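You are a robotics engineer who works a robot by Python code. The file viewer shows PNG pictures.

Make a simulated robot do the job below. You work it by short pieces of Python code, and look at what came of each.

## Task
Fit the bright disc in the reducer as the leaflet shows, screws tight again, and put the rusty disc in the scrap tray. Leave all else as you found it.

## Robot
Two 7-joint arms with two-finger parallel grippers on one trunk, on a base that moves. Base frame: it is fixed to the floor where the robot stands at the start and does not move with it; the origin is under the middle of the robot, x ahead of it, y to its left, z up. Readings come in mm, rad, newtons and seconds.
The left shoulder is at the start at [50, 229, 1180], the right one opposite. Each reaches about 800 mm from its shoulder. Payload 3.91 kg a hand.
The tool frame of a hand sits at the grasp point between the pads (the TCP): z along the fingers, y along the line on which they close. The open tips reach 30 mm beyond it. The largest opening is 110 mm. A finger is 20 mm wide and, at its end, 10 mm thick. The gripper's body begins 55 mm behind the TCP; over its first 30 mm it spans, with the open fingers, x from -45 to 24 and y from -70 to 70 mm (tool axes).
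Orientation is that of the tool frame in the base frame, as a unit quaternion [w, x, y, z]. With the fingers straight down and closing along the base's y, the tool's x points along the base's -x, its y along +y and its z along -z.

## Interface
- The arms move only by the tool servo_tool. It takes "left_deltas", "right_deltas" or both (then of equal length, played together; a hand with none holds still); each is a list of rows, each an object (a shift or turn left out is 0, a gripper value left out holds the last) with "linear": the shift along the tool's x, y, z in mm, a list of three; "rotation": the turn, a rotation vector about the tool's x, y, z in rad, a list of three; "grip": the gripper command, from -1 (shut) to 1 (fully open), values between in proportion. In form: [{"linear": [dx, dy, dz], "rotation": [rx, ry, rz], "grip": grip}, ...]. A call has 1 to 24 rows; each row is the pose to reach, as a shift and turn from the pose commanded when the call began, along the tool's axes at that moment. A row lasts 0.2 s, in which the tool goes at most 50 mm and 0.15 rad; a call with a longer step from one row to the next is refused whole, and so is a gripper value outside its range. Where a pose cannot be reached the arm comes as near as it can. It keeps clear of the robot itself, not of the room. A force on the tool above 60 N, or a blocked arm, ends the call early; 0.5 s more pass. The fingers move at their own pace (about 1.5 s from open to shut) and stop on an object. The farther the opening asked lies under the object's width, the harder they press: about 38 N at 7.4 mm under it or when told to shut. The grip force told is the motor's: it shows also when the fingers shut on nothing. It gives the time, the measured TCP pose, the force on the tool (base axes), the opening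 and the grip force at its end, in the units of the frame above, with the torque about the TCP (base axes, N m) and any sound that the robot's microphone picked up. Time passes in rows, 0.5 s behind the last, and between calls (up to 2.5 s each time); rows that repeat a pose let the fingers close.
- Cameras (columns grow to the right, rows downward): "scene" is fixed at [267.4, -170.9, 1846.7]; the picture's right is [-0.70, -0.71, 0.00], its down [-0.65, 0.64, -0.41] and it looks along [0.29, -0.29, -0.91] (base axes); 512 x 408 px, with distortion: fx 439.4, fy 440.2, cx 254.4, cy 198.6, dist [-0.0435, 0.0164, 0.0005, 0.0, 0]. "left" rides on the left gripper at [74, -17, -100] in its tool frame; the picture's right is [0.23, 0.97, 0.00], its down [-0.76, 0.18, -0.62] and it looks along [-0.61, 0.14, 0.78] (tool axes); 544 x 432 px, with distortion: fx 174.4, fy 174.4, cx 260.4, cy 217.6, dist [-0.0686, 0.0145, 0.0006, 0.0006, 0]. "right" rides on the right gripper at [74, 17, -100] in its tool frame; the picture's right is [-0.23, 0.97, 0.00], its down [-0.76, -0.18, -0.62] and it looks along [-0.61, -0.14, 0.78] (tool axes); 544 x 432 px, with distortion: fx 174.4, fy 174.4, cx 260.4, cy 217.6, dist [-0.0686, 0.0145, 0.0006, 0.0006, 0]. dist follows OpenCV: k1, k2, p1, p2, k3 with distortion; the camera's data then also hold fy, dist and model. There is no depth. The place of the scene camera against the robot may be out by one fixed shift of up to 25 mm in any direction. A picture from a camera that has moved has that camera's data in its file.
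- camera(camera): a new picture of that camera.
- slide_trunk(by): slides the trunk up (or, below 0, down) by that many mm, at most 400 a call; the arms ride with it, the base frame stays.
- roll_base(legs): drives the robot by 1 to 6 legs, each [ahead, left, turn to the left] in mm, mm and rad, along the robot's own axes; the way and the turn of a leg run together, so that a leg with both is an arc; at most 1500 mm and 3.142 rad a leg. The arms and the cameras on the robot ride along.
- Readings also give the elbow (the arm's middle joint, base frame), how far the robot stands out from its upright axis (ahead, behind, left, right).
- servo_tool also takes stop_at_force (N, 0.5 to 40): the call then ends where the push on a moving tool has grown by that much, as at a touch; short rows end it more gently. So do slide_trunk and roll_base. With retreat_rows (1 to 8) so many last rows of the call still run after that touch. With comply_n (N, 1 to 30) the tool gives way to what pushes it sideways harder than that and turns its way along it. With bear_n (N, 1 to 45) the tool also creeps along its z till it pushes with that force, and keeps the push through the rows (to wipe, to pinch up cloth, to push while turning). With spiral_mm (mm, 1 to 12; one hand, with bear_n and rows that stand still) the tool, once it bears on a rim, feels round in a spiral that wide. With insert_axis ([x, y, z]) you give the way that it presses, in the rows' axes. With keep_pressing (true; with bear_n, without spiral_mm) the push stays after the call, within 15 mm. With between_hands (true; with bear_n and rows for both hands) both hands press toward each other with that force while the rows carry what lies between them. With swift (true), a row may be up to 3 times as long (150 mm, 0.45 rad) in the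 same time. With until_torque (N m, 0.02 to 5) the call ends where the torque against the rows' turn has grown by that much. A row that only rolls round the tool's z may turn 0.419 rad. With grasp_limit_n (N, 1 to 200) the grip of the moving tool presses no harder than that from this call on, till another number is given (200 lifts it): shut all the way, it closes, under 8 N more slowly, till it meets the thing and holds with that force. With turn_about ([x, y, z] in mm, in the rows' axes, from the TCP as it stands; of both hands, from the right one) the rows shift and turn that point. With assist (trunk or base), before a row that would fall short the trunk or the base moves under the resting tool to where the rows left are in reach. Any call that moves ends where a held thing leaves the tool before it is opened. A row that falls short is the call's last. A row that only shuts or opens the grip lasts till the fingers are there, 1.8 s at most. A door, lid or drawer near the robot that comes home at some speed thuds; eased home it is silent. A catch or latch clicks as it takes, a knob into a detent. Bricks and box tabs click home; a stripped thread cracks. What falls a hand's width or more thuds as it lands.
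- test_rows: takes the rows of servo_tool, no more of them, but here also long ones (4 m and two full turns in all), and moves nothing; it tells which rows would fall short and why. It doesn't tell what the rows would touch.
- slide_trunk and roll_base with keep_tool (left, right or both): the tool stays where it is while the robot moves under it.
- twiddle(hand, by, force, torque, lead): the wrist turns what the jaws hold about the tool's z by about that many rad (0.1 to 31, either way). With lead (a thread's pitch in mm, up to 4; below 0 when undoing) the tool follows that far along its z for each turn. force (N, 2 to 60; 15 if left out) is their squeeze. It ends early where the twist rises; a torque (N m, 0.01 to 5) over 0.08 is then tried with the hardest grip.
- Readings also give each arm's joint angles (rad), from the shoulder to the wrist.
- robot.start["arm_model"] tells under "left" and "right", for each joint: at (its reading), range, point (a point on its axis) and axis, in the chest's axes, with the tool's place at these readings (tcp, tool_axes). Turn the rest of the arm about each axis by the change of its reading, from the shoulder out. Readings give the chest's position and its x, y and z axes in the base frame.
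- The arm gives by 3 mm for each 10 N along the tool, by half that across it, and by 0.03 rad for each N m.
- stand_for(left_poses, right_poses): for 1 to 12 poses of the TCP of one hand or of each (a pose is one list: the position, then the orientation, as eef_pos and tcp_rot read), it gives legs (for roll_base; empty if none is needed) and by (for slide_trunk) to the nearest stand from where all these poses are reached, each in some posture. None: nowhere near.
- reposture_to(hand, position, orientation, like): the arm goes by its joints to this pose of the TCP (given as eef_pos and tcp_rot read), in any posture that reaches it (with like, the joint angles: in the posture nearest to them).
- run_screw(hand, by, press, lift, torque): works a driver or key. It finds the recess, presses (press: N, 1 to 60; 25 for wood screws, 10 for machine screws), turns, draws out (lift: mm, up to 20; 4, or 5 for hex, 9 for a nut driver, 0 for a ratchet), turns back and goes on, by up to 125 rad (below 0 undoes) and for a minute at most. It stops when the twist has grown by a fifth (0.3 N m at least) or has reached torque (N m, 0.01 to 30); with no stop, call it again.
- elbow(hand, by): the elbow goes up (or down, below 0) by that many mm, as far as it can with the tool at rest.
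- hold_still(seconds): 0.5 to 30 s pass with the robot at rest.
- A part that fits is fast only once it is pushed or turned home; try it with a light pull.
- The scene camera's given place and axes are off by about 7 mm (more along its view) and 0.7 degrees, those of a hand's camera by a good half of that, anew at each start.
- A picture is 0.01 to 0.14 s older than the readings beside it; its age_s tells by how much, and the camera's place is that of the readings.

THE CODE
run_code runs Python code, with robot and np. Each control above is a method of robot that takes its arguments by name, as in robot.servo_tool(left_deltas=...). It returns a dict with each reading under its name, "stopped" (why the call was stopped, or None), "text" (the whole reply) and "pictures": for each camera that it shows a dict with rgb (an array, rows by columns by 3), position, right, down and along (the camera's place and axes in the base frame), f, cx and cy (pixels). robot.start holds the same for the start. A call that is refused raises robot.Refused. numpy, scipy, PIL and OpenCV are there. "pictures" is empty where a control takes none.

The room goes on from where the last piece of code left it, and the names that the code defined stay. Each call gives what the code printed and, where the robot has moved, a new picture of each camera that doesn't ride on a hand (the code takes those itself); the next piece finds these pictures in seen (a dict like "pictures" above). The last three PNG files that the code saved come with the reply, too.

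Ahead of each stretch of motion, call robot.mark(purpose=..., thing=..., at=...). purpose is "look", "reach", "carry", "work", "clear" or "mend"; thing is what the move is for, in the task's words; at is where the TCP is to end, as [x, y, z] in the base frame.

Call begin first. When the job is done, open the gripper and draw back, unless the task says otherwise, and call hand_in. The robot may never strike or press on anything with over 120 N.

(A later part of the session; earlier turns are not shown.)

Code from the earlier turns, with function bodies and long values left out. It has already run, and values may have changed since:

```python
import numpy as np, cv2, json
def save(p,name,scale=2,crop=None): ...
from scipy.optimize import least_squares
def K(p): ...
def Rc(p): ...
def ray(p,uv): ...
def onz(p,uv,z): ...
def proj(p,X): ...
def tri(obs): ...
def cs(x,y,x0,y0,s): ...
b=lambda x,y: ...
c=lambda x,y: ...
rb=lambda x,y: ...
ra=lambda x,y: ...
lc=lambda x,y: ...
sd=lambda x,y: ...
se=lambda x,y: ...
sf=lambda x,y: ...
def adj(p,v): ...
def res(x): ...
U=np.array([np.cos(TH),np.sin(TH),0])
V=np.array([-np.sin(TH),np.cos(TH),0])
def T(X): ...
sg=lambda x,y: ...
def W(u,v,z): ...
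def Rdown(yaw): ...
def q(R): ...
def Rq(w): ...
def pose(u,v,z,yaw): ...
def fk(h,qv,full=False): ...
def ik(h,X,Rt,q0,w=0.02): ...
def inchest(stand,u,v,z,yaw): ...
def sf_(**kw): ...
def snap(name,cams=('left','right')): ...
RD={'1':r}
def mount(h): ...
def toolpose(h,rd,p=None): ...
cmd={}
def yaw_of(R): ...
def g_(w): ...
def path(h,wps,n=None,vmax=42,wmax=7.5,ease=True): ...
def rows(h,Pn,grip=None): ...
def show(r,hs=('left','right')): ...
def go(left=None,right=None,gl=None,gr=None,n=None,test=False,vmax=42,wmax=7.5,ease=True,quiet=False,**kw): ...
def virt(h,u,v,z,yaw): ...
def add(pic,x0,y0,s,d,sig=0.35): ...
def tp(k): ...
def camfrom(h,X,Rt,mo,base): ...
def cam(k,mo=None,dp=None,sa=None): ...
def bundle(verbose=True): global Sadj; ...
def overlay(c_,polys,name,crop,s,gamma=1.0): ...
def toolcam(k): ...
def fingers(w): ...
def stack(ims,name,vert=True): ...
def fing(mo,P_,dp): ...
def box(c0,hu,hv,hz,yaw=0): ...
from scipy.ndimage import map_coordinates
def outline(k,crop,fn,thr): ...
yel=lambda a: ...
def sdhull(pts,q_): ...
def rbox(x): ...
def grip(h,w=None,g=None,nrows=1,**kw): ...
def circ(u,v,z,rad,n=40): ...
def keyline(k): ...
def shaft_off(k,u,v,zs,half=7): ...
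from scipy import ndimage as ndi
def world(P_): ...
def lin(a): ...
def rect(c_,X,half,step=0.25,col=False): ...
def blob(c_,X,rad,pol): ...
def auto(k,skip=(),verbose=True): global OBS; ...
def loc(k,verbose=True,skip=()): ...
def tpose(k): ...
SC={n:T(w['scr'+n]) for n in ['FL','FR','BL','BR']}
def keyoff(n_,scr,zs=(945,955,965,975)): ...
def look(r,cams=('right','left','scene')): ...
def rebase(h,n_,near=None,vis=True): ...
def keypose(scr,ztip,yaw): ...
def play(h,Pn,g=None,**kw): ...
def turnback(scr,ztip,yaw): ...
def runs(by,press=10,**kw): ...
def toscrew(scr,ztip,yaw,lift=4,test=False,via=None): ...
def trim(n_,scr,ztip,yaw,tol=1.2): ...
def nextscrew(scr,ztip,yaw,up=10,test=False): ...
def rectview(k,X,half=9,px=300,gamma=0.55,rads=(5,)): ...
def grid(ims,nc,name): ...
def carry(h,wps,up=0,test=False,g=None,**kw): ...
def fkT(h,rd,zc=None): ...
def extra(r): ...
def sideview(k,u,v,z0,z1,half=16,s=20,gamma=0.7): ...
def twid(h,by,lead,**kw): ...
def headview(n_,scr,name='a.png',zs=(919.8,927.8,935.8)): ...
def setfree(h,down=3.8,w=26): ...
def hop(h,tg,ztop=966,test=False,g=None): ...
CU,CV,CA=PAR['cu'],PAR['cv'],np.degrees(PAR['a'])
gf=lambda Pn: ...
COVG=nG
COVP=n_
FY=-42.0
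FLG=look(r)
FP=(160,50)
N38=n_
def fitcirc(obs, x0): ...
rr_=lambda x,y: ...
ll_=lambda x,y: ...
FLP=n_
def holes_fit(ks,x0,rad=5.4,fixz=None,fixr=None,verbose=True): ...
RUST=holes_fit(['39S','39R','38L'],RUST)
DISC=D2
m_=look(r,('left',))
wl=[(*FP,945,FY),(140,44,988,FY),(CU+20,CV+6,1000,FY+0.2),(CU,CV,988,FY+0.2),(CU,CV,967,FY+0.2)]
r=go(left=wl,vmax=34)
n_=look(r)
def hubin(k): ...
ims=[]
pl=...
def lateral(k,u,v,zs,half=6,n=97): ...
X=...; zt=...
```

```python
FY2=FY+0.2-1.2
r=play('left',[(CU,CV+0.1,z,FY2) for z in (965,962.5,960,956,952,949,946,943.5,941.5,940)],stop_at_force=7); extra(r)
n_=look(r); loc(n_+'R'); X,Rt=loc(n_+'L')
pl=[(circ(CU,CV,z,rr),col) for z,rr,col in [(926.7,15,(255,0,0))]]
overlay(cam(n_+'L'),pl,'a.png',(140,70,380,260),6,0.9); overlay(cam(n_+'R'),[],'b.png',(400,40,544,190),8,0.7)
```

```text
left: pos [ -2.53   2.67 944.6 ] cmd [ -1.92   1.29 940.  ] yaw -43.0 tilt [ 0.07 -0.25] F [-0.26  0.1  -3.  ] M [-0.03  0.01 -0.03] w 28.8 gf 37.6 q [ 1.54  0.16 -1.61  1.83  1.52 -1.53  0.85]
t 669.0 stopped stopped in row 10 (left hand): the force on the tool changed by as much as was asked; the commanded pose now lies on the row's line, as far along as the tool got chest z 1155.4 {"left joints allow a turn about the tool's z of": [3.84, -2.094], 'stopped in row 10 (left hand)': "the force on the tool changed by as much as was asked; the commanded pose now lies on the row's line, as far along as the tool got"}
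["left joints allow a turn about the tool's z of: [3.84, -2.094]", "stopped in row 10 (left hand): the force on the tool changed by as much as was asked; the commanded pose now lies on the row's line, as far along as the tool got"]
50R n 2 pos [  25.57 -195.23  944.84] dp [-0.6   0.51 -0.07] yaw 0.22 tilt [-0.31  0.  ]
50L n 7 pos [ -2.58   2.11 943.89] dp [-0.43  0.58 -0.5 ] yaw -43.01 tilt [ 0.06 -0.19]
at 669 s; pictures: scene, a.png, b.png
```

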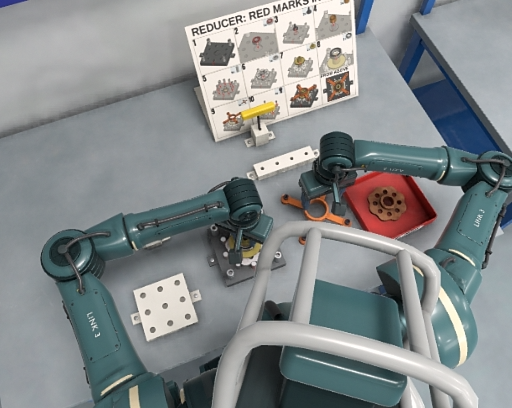

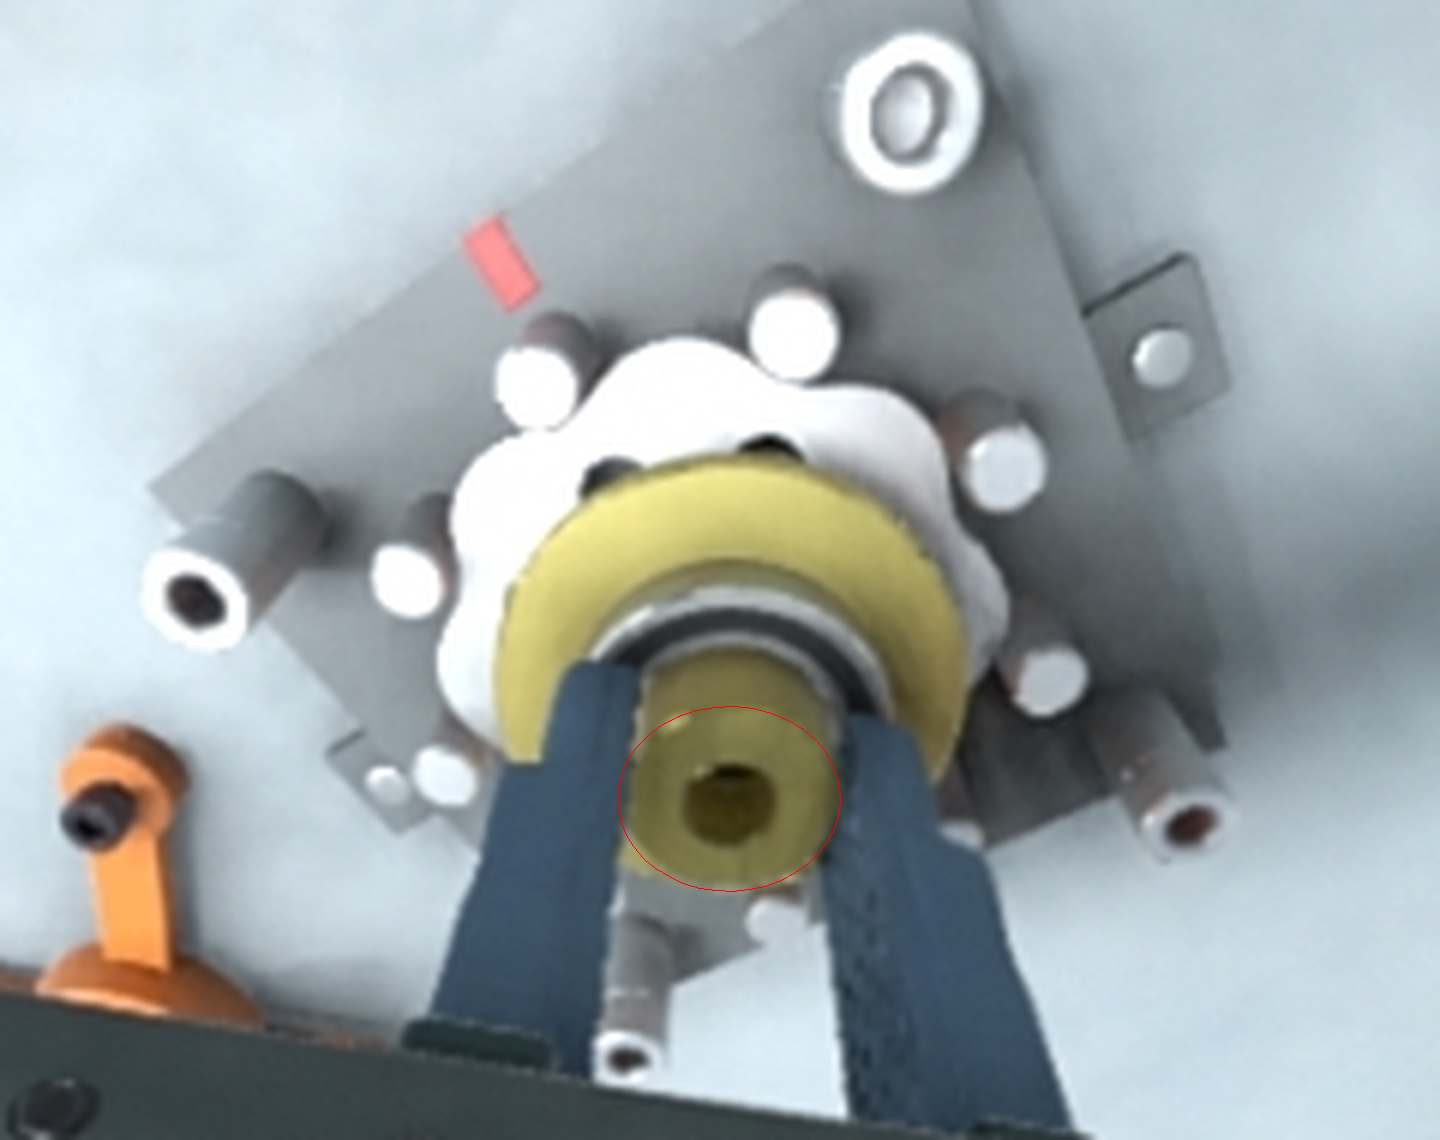

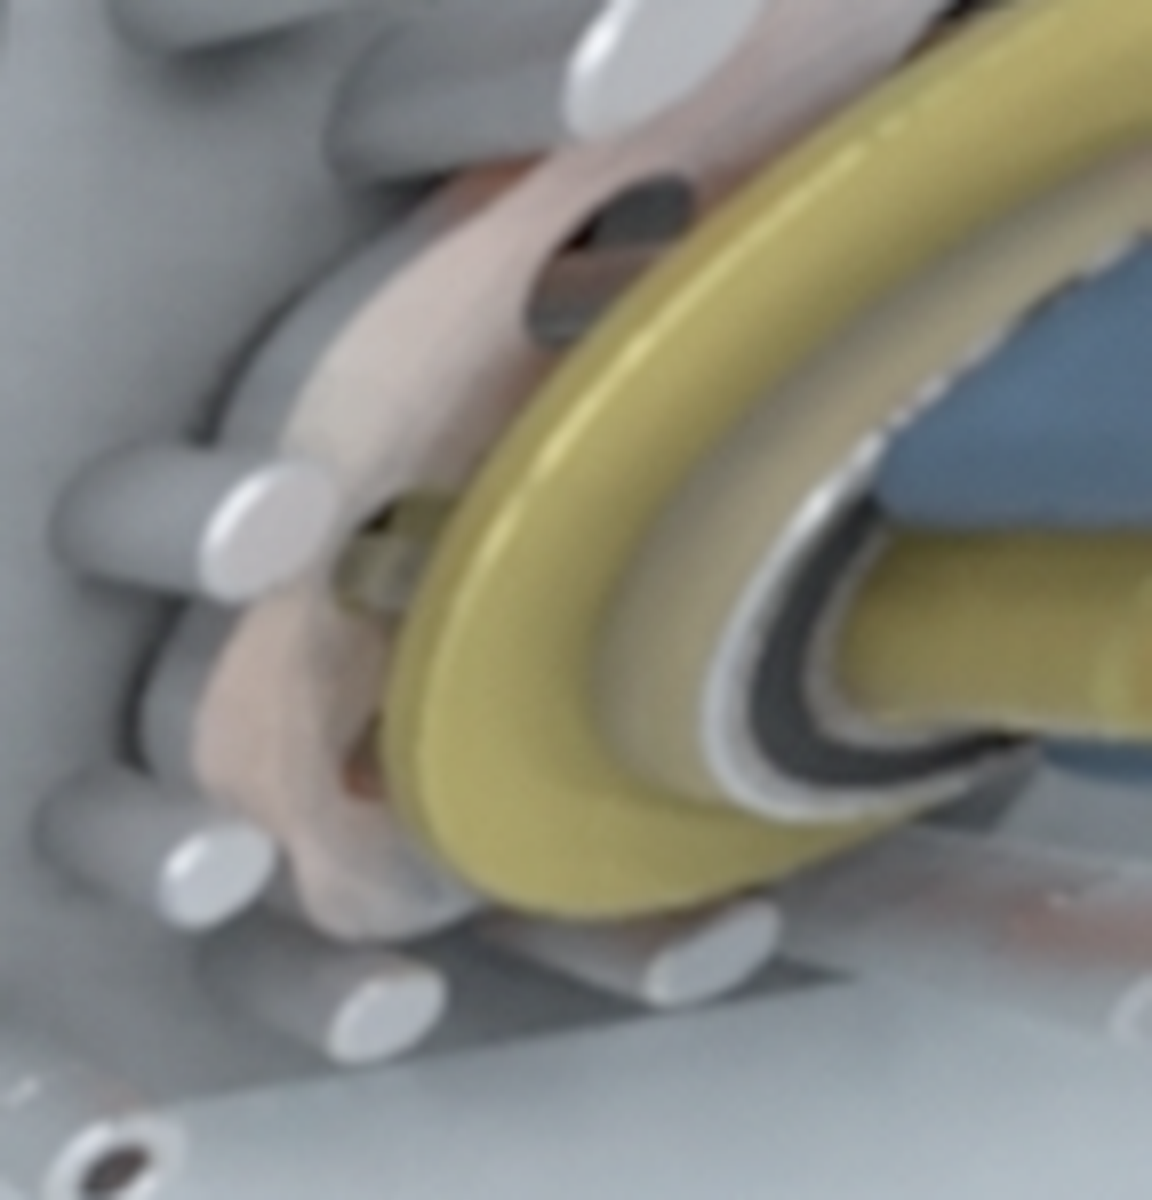

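```python
robot.mark(purpose='work',thing='yellow output hub: press home',at=[float(a) for a in W(CU,CV,943)])
r=robot.servo_tool(left_deltas=[dict(linear=[0,0,d]) for d in (2.5,4.5,5.5,5.5)]); show(r,('left',))
robot.mark(purpose='clear',thing='yellow output hub',at=[float(a) for a in W(80,285,1030)])
r=robot.servo_tool(left_deltas=[dict(linear=[0,0,-3]),dict(linear=[0,0,-5.3]),dict(linear=[0,0,-5.3]),dict(linear=[0,0,-5.3],grip=g_(48))]); show(r,('left',))
cmd['left']=(W(CU,CV+0.1,944),Rdown(FY2))
wl=[(CU,CV,968,FY2),(CU+8,CV+30,990,FY),(80,285,1030,FY)]
wr=[(25,-189.6,915,0.7),(25,-189.6,888.3,0.7)]
robot.mark(purpose='reach',thing='reducer cover',at=[float(a) for a in W(25,-189.6,888.3)])
r=go(left=wl,right=wr,vmax=38)
n_=look(r); loc(n_+'R'); X,Rt=loc(n_+'L')
stack([overlay(cam(n_+'R'),[],None,(140,80,365,260),4,0.8),overlay(cam(COVP+'R'),[],None,(140,80,365,260),4,0.8)],'a.png',False)
stack([overlay(cam(n_+'L'),pl,None,(20,130,140,250),7,0.8),overlay(cam(COVP+'L'),pl,None,(20,130,140,250),7,0.8)],'b.png',False)
```

```text
left: pos [ -2.62   2.63 944.6 ] cmd [ -1.92   1.29 940.  ] yaw -43.0 tilt [ 0.07 -0.25] F [-1.28  1.19 10.7 ] M [0.12 0.05 0.01] w 28.8 gf 37.7 q [ 1.53  0.16 -1.61  1.83  1.52 -1.54  0.85]
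t 670.0 stopped None chest z 1157.0 {"left joints allow a turn about the tool's z of": [3.84, -2.094]}
left: pos [ -2.23   2.48 943.2 ] cmd [ -1.92   1.29 940.  ] yaw -43.0 tilt [ 0.07 -0.25] F [ 0.61 -0.39  0.5 ] M [-0.01 -0.01 -0.04] w 47.5 gf 0.1 q [ 1.53  0.16 -1.61  1.83  1.52 -1.53  0.85]
t 671.1 stopped None chest z 1156.9 {'left_mean force': [-0.23, 0.08, -0.14], 'right_mean force': [0.1, -0.08, 0.16], "left joints allow a turn about the tool's z of": [3.84, -2.094]}
left: pos [  79.49  286.12 1027.9 ] cmd [  80.  285. 1030.] yaw -42.1 tilt [ 0.08 -0.24] F [ 0.55  0.24 -0.2 ] M [-0.01 -0.02 -0.04] w 47.5 gf 0.0 q [ 1.62  0.91 -1.45  1.83  1.64 -1.71  0.12]
right: pos [  25.08 -189.67  888.6 ] cmd [  25.  -189.6  888.3] yaw 0.2 tilt [-0.22 -0.05] F [-0.33 -0.25 -0.4 ] M [ 0.02 -0.01  0.02] w 71.5 gf 0.0 q [ 1.09  1.05 -1.32  2.15 -1.85  1.56 -2.  ]
t 673.8 stopped None chest z 1162.7 {"left joints allow a turn about the tool's z of": [3.142, -2.793], "right joints allow a turn about the tool's z of": [5.061, -0.873]}
51R n 0 pos [  25.58 -189.71  888.48] dp [0. 0. 0.] yaw 0.20 tilt [-0.29 -0.  ]
51L n 13 pos [  80.3   284.99 1029.18] dp [ 0.23 -0.69  0.32] yaw -42.17 tilt [ 0.07 -0.2 ]
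at 674 s; pictures: scene, a.png, b.png
```

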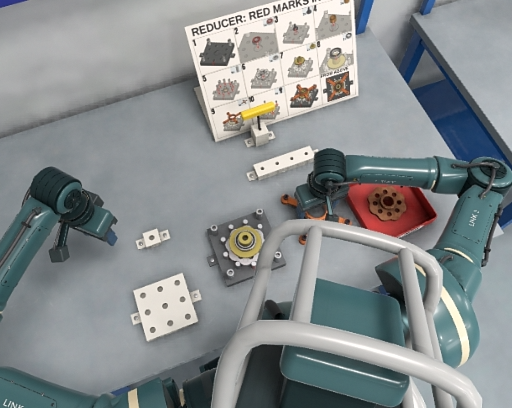

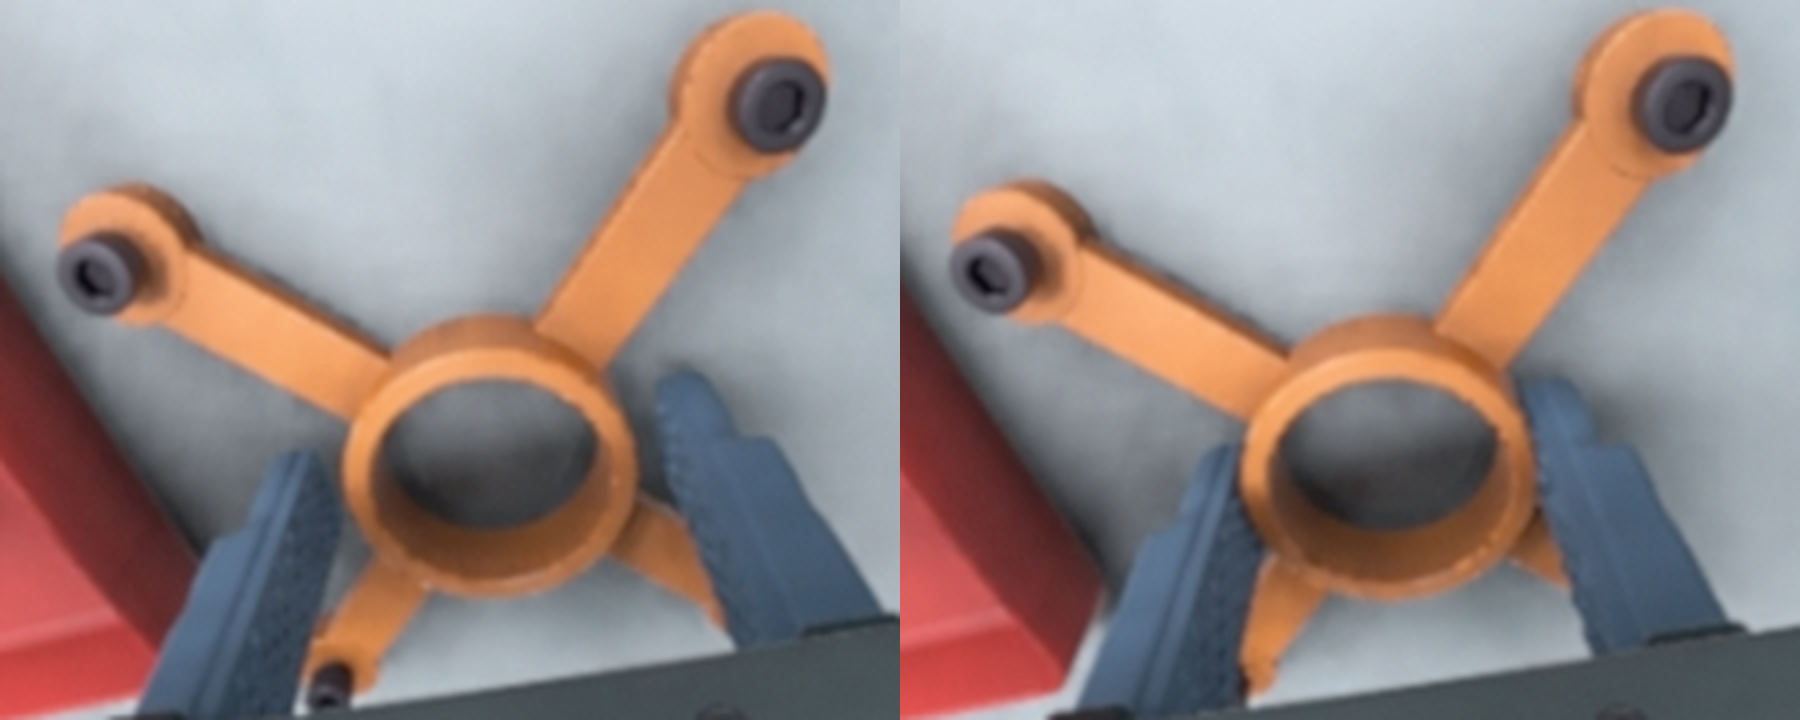

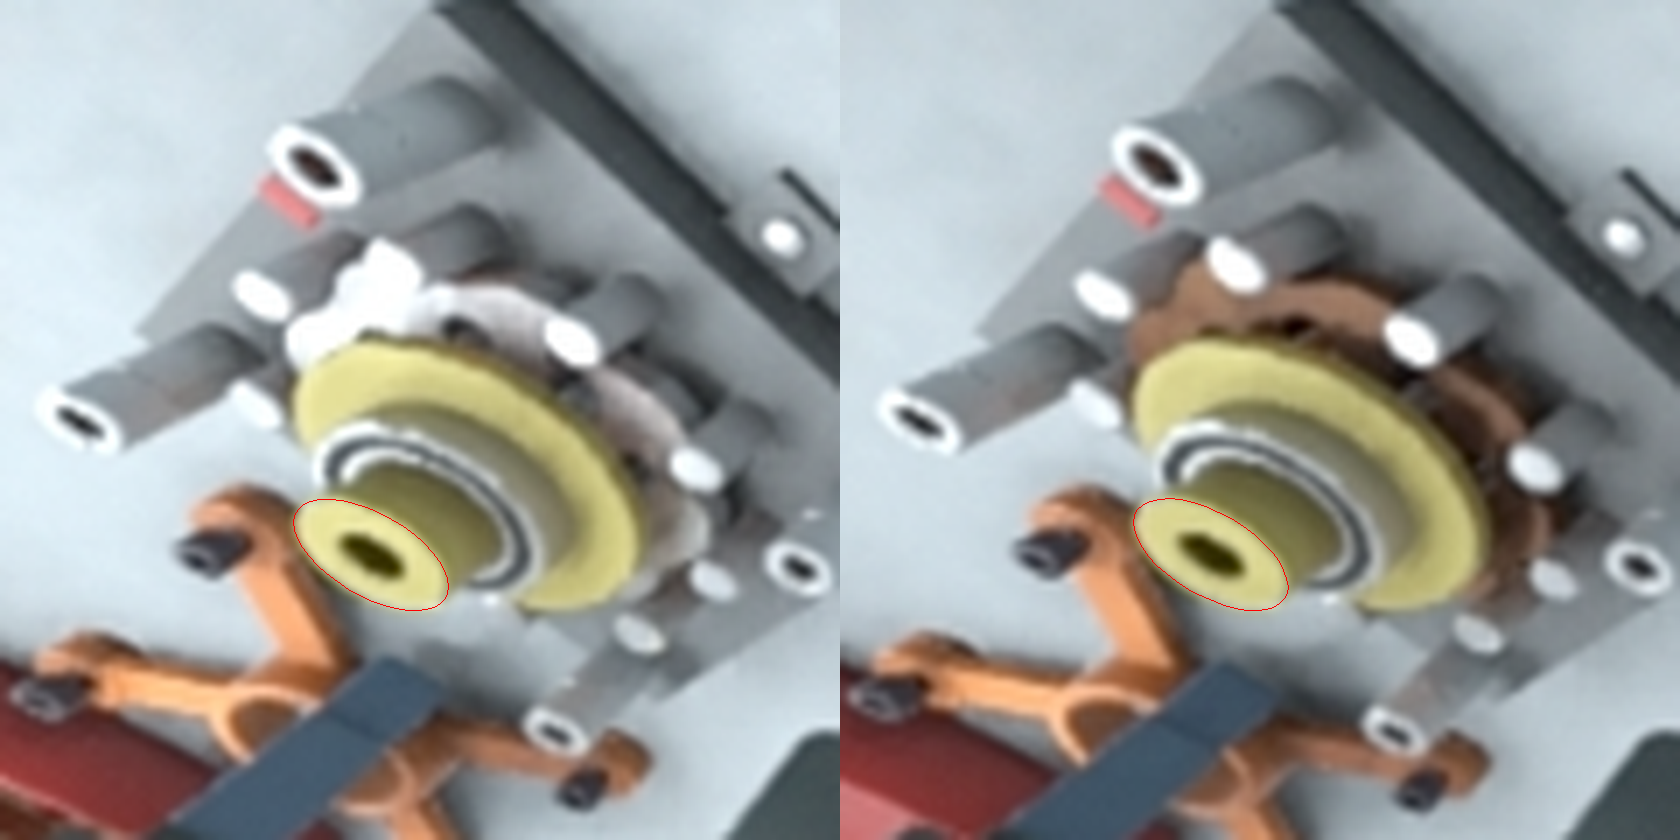

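```python
r=grip('right',g=-1)
robot.mark(purpose='carry',thing='reducer cover onto the bearing and posts',at=[float(a) for a in W(CU,CV,939.5)])
CY=0.75
wr=[(25,-189.6,925,CY),(22,-170,970,CY),(CU+2,CV-25,988,CY),(CU,CV,975,CY),(CU,CV,953,CY)]
r=go(right=wr,vmax=32)
n_=look(r); loc(n_+'L'); X,Rt=loc(n_+'R')
def cover_fit(k,ztool,verbose=True):
    """fit the cover's outline (feet and ring, orange) in the tool frame by edges; returns x,y,angle offsets"""
    c_=toolcam(k); a=lin(c_['rgb']); o=(a[...,0]-a[...,2])/(a.sum(2)+0.15)
    return c_,o
c34,o34=cover_fit('34R',0); cn,on=cover_fit(n_+'R',0)
def shift(o1,o2,cx,cy,hw):
    def patch(o,dx,dy):
        yy,xx=np.mgrid[-hw:hw+1,-hw:hw+1]; return map_coordinates(ndi.gaussian_filter(np.clip(o,0.05,0.2),0.8),[yy+cy+dy,xx+cx+dx],order=3)
    p1=patch(o1,0,0); s=least_squares(lambda d:(patch(o2,*d)-p1).ravel(),[0.1,0.1],diff_step=None,loss='soft_l1',f_scale=0.02); return s.x
def inhand(k):
    _,o=cover_fit(k,0); out=[]
    for nm,Xt,hw in [('FL',[56,56,27.5],20),('FR',[56,-56,27.5],18),('ring',[20,0,15],22)]:
        uv=proj(c34,Xt)[0]; d=shift(o34,o,uv[0],uv[1],hw)
        def back(uv): dd=ray(c34,uv); return c34['position']+dd*(Xt[2]-c34['position'][2])/dd[2]
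        e=(back(uv+d)-back(uv))[:2]; out.append(e); print(k,nm,d,e)
    return out
e=inhand(n_+'R')
stack([overlay(cam(n_+'R'),[],None,(140,80,365,260),4,0.8),overlay(cam('34R'),[],None,(140,80,365,260),4,0.8)],'a.png',False)
stack([overlay(cam(n_+'L'),[],None,(0,130,150,260),6,0.8),overlay(cam('34L'),[],None,(0,130,150,260),6,0.8)],'b.png',False)
print(T(tpose('34R')[0]),T(tpose(COVG+'R')[0]))
```

```text
right: pos [  25.08 -189.67  889.  ] cmd [  25.  -189.6  888.3] yaw 0.5 tilt [-0.22 -0.05] F [-0.83  0.4  -0.2 ] M [-0.02  0.1   0.03] w 58.2 gf 37.7 q [ 1.09  1.05 -1.32  2.15 -1.85  1.56 -2.01]
t 675.1 stopped None chest z 1162.7 {'left_mean force': [0.14, 0.34, 0.0], 'right_mean force': [-0.26, -0.09, 0.11], "right joints allow a turn about the tool's z of": [5.236, -0.873]}
right: pos [ -0.17   1.73 953.6 ] cmd [ -1.92   1.19 953.  ] yaw 0.5 tilt [-0.2  -0.16] F [ 0.13 -0.05 -1.7 ] M [ 0.01  0.   -0.01] w 58.2 gf 37.9 q [ 1.39  0.43 -1.46  2.03 -1.7   1.68 -1.5 ]
t 677.7 stopped None chest z 1164.6 {"right joints allow a turn about the tool's z of": [4.538, -1.396]}
52L n 11 pos [  79.98  285.31 1029.34] dp [ 0.15 -0.12  0.27] yaw -42.08 tilt [ 0.12 -0.1 ]
52R n 9 pos [ -0.43   0.7  953.56] dp [-0.53 -0.49  0.06] yaw 0.52 tilt [-0.26 -0.11]
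52R FL [-1.32  0.56] [-0.15 -0.83]
52R FR [ 1.5  -0.32] [-0.07  1.2 ]
52R ring [ 0.58 -1.14] [0.79 0.62]
[ -1.95   1.31 951.09] [ -1.93   0.81 938.73]
at 678 s; pictures: scene, a.png, b.png
```

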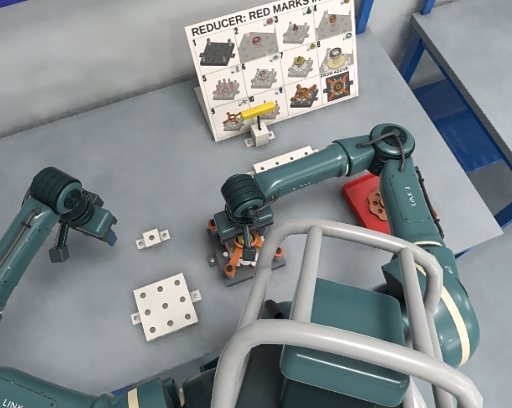

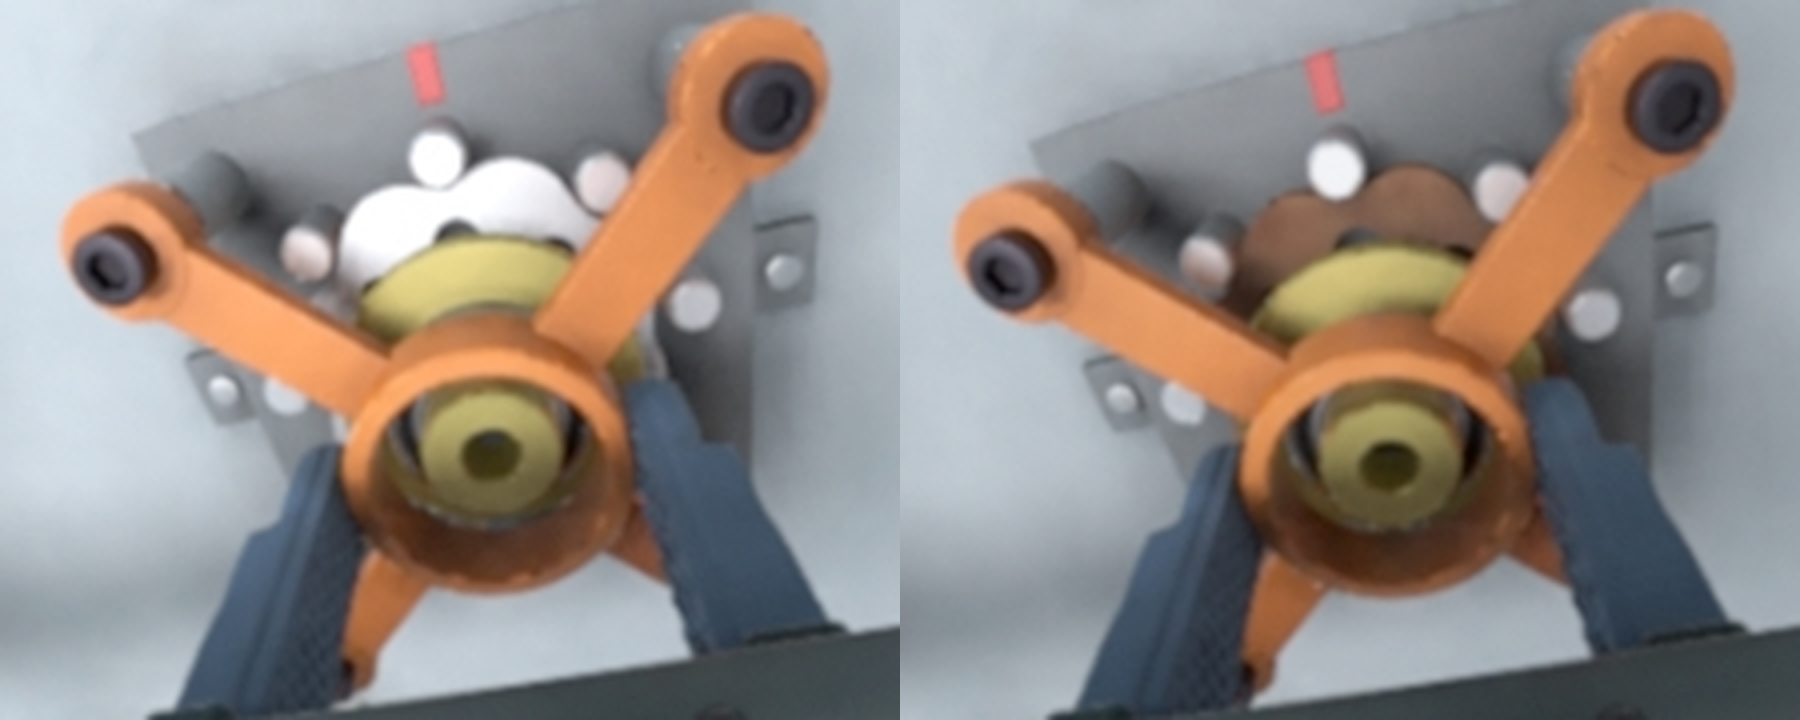

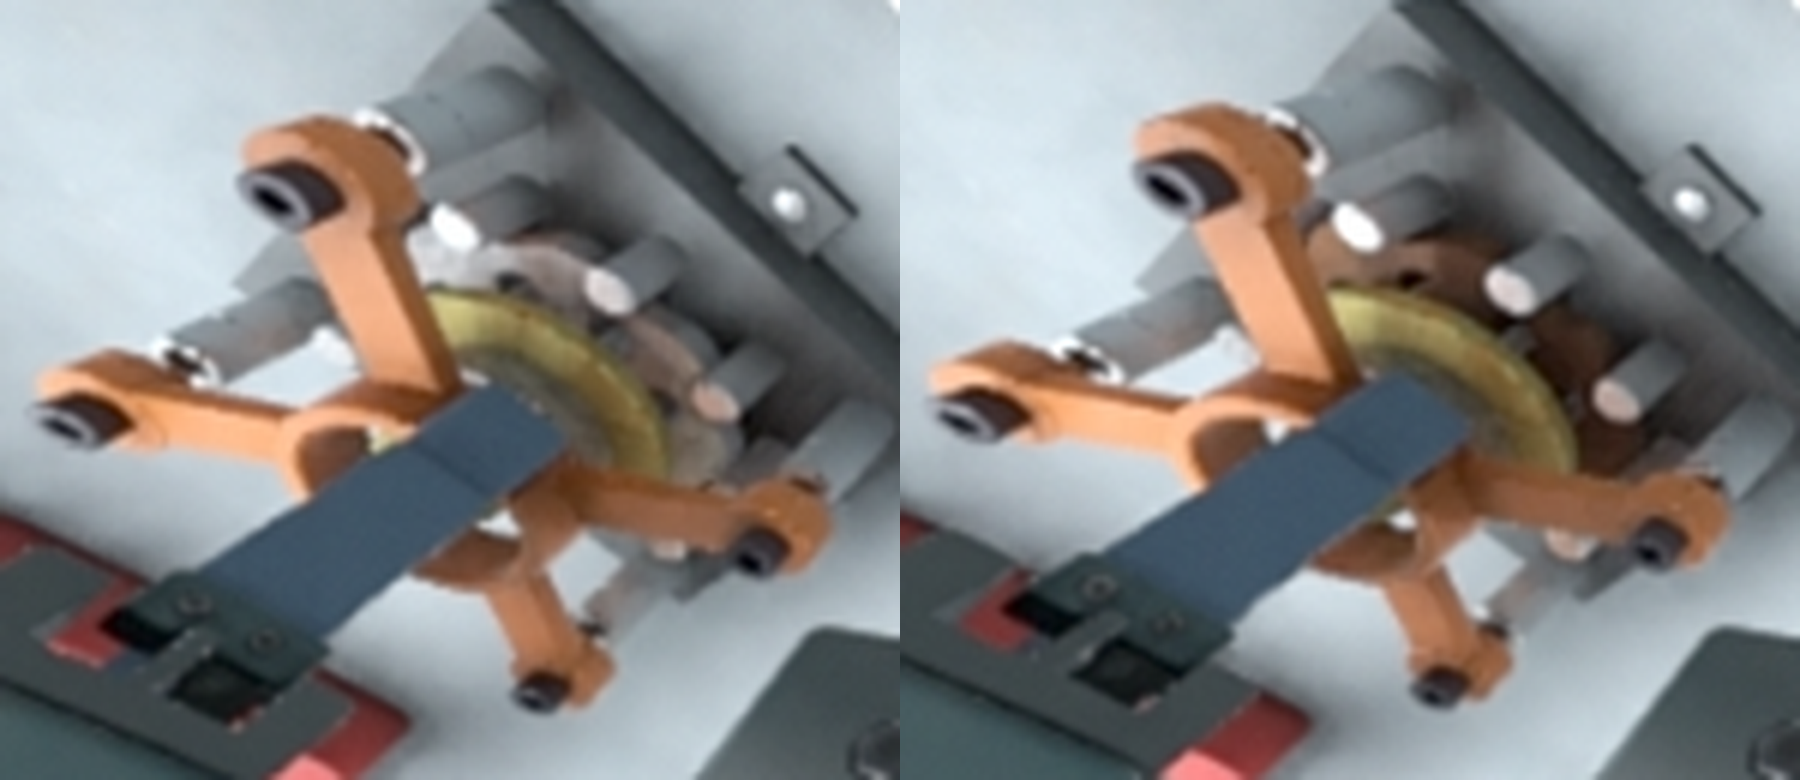

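```python
tu,tv=CU-1.7,CV+0.4
r=play('right',[(tu,tv,z,CY) for z in (952,950.5,948,945.5,943,941,939,937.5,936)],stop_at_force=8); extra(r)
n_=look(r); loc(n_+'L'); X,Rt=loc(n_+'R')
e=inhand(n_+'R')
pl=[circ(*SC[s][:2],924.8,6.3) for s in ['FL','FR','BL','BR']]
stack([overlay(cam(n_+'R'),pl,None,(140,80,365,260),4,0.8),overlay(cam(COVG+'R'),pl,None,(140,80,365,260),4,0.8)],'a.png',False)
stack([overlay(cam(n_+'L'),pl,None,(0,130,150,260),6,0.8),overlay(cam(COVG+'L'),pl,None,(0,130,150,260),6,0.8)],'b.png',False)
```

```text
right: pos [ -1.87   1.65 940.8 ] cmd [ -3.62   1.59 936.  ] yaw 0.7 tilt [-0.11 -0.02] F [ 0.57 -1.06  1.6 ] M [0.17 0.13 0.01] w 58.2 gf 37.7 q [ 1.37  0.43 -1.48  2.03 -1.72  1.66 -1.5 ]
t 680.1 stopped stopped in row 9 (right hand): the force on the tool changed by as much as was asked; the commanded pose now lies on the row's line, as far along as the tool got chest z 1164.6 {"right joints allow a turn about the tool's z of": [4.538, -1.396], 'stopped in row 9 (right hand)': "the force on the tool changed by as much as was asked; the commanded pose now lies on the row's line, as far along as the tool got"}
["right joints allow a turn about the tool's z of: [4.538, -1.396]", "stopped in row 9 (right hand): the force on the tool changed by as much as was asked; the commanded pose now lies on the row's line, as far along as the tool got"]
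53L n 10 pos [  79.99  285.62 1029.  ] dp [ 0.57  0.07 -0.02] yaw -42.05 tilt [ 0.04 -0.14]
53R n 7 pos [ -2.23   1.03 940.67] dp [-1.01 -0.48 -0.37] yaw 0.55 tilt [-0.23  0.03]
53R FL [-0.36  0.18] [-0.06 -0.22]
53R FR [ 1.21 -0.03] [-0.2   0.88]
53R ring [-2.17  2.32] [-1.47 -1.99]
at 680 s; pictures: scene, a.png, b.png
```

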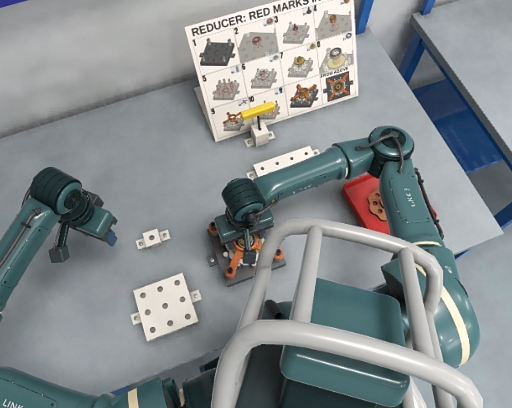

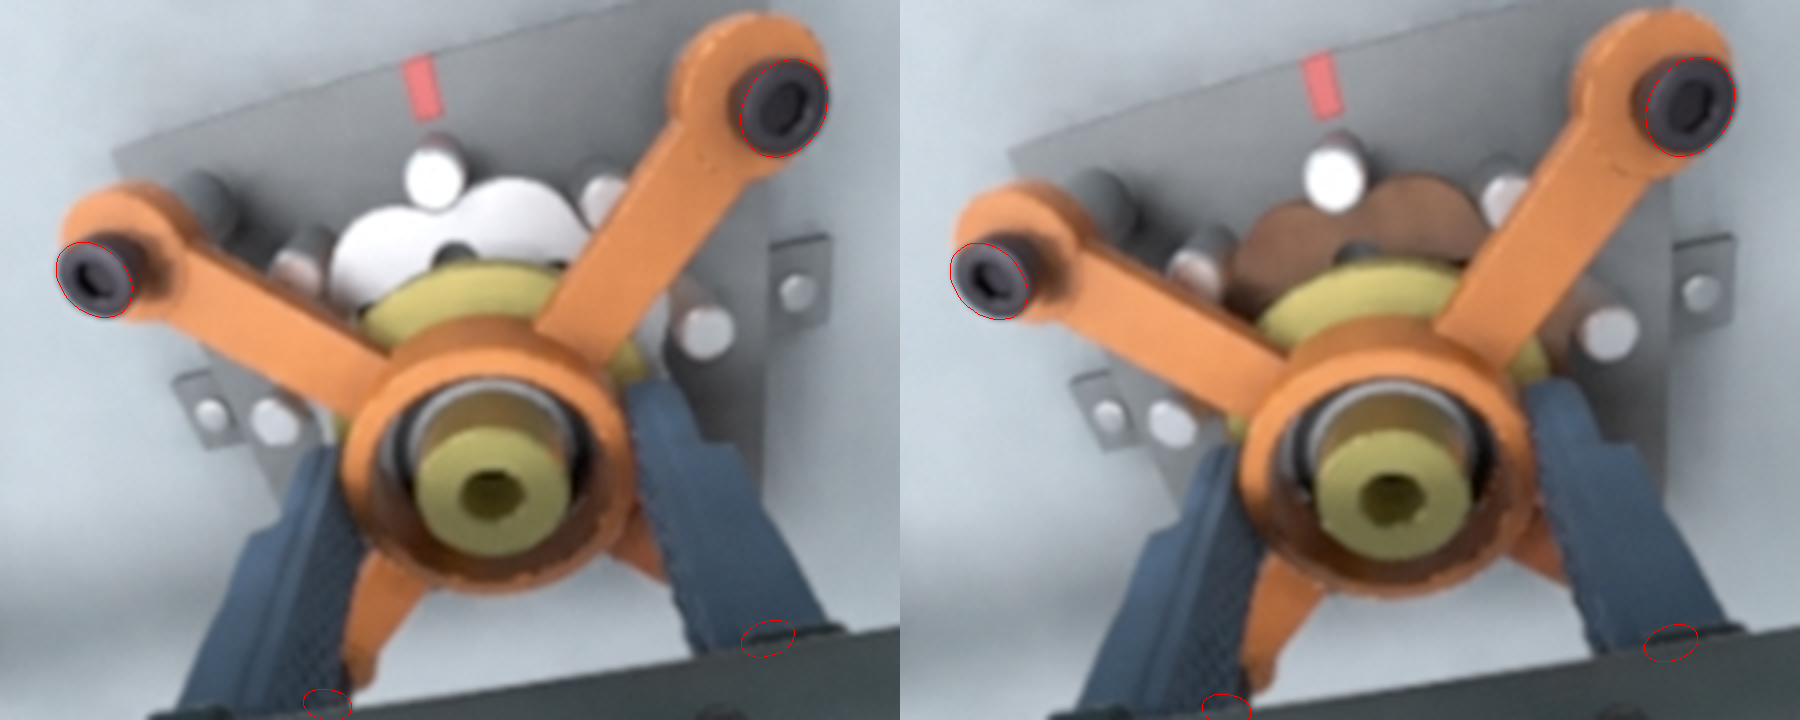

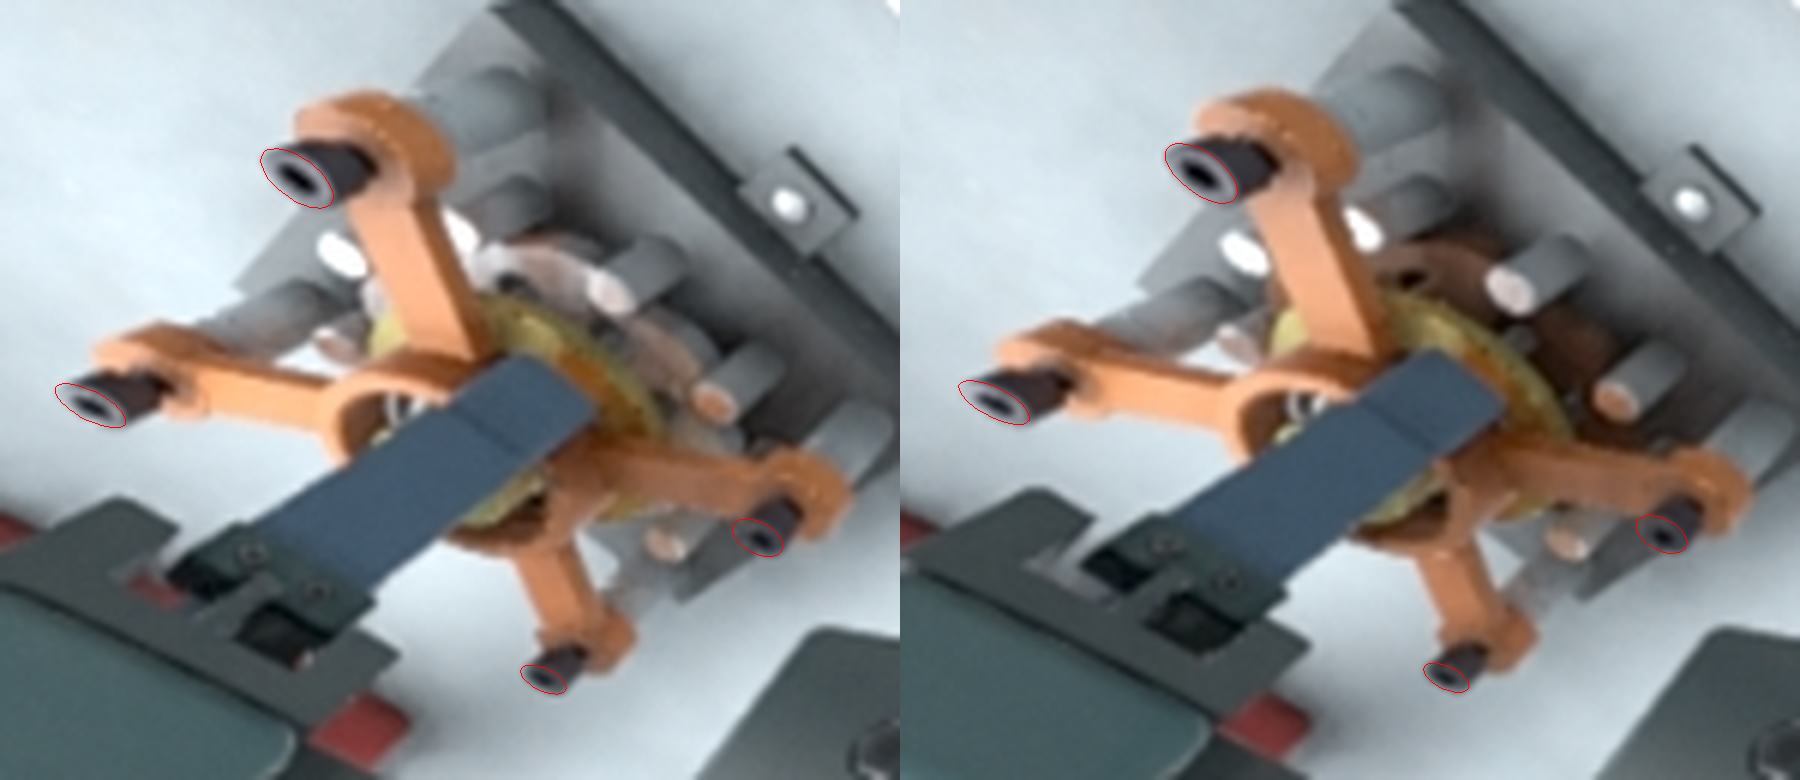

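```python
robot.mark(purpose='work',thing='reducer cover: press home',at=[float(a) for a in W(CU,CV,939.5)])
r=robot.servo_tool(right_deltas=[dict(linear=[0,0,d]) for d in (2,4,6,7,7)]); show(r,('right',)); extra(r)
m_=look(r); loc(m_+'L'); X,Rt=loc(m_+'R')
for k in [COVG,n_,m_]: print(k,fkT('right',RD[k]))
stack([overlay(cam(m_+'L'),pl,None,(0,130,150,260),6,0.8),overlay(cam(COVG+'L'),pl,None,(0,130,150,260),6,0.8)],'b.png',False)
```

```text
right: pos [ -1.87   1.65 940.7 ] cmd [ -3.62   1.59 936.  ] yaw 0.7 tilt [-0.11 -0.02] F [-1.19 -2.04 16.5 ] M [-0.11  0.06 -0.01] w 58.2 gf 37.7 q [ 1.37  0.43 -1.48  2.03 -1.73  1.66 -1.5 ]
t 681.2 stopped None chest z 1163.1 {"right joints allow a turn about the tool's z of": [4.538, -1.396]}
["right joints allow a turn about the tool's z of: [4.538, -1.396]"]
54L n 9 pos [  79.27  285.15 1029.3 ] dp [ 0.56 -0.08  0.36] yaw -42.09 tilt [ 0.14 -0.1 ]
54R n 7 pos [ -2.26   1.09 940.63] dp [-0.64 -0.25  0.37] yaw 0.58 tilt [-0.21  0.02]
32 [ -1.63   1.79 939.2 ]
53 [ -2.47   2.22 942.55]
54 [ -1.81   2.   940.01]
at 681 s; pictures: scene, b.png
```

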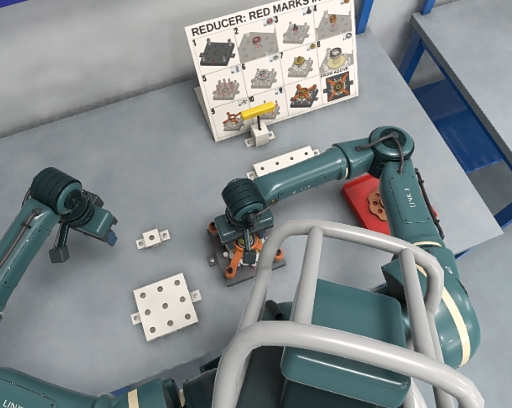

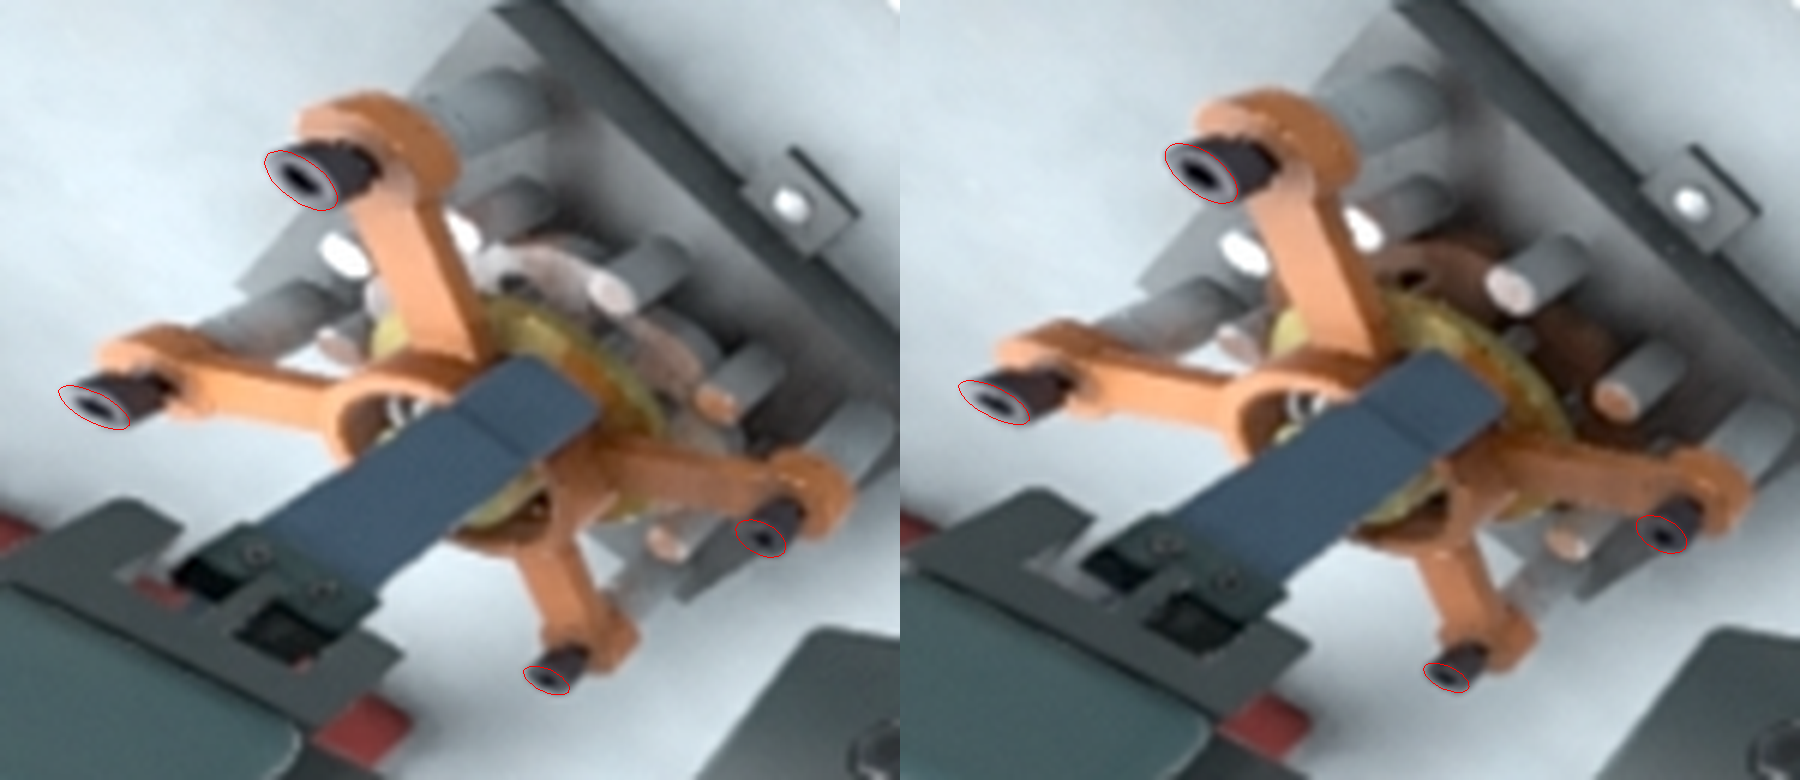

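```python
robot.mark(purpose='clear',thing='reducer cover',at=[float(a) for a in W(CU,CV,968)])
r=robot.servo_tool(right_deltas=[dict(linear=[0,0,-4]),dict(linear=[0,0,-7]),dict(linear=[0,0,-7]),dict(linear=[0,0,-7],grip=g_(70))]); show(r,('right',))
n_=look(r); rebase('right',n_)
c0=T(cmd['right'][0]); u_,v_=SC['FR'][:2]
tg=(u_,v_,948.7,62)
wps=[(c0[0],c0[1],960,1),(c0[0]-5,c0[1]-5,969,8),(u_+6,v_+6,969,50),(u_,v_,962,58),tg]
gf=lambda Pn:[g_(70) if (p[2]<960 and i<4) else g_(26) for i,p in enumerate(Pn)]
go(right=wps,test=True,n=13)
robot.mark(purpose='reach',thing='front right screw',at=[float(a) for a in W(*tg[:3])])
r=go(right=wps,gr=gf,n=13)
n_=look(r); loc(n_+'L',False); X,Rt=loc(n_+'R'); print(T(X)-tg[:3])
headview(n_,'FR','a.png',(919.8,924.8,929.8))
overlay(cam(n_+'L'),pl,'b.png',(0,130,150,260),7,0.8)
```

```text
right: pos [ -1.78   1.69 940.8 ] cmd [ -3.62   1.59 936.  ] yaw 0.5 tilt [-0.11 -0.02] F [-0.85 -0.04 -0.4 ] M [ 0.01  0.01 -0.01] w 70.5 gf 0.2 q [ 1.37  0.43 -1.48  2.04 -1.73  1.66 -1.5 ]
t 682.3 stopped None chest z 1162.9 {'left_mean force': [0.45, 0.39, 0.13], 'right_mean force': [0.37, 0.2, -0.13], "right joints allow a turn about the tool's z of": [4.538, -1.396]}
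55R n 7 pos [ -2.2    1.1  940.71] dp [-0.72 -0.05  0.27] yaw 0.56 tilt [-0.17  0.02]
13 every row is in reach
right: pos [-56.69 -55.5  949.2 ] cmd [-57.38 -55.13 948.7 ] yaw 61.8 tilt [0.01 0.16] F [ 0.43 -0.25 -0.1 ] M [-0.   -0.02 -0.01] w 26.2 gf 0.0 q [ 1.38  0.62 -1.48  2.33 -1.7   1.66 -2.45]
t 685.4 stopped None chest z 1162.9 {"right joints allow a turn about the tool's z of": [5.411, -0.524]}
56R n 4 pos [-57.08 -55.23 948.12] dp [-0.53 -0.   -0.37] yaw 61.77 tilt [-0.03  0.12]
[ 0.3  -0.1  -0.58]
at 685 s; pictures: scene, a.png, b.png
```

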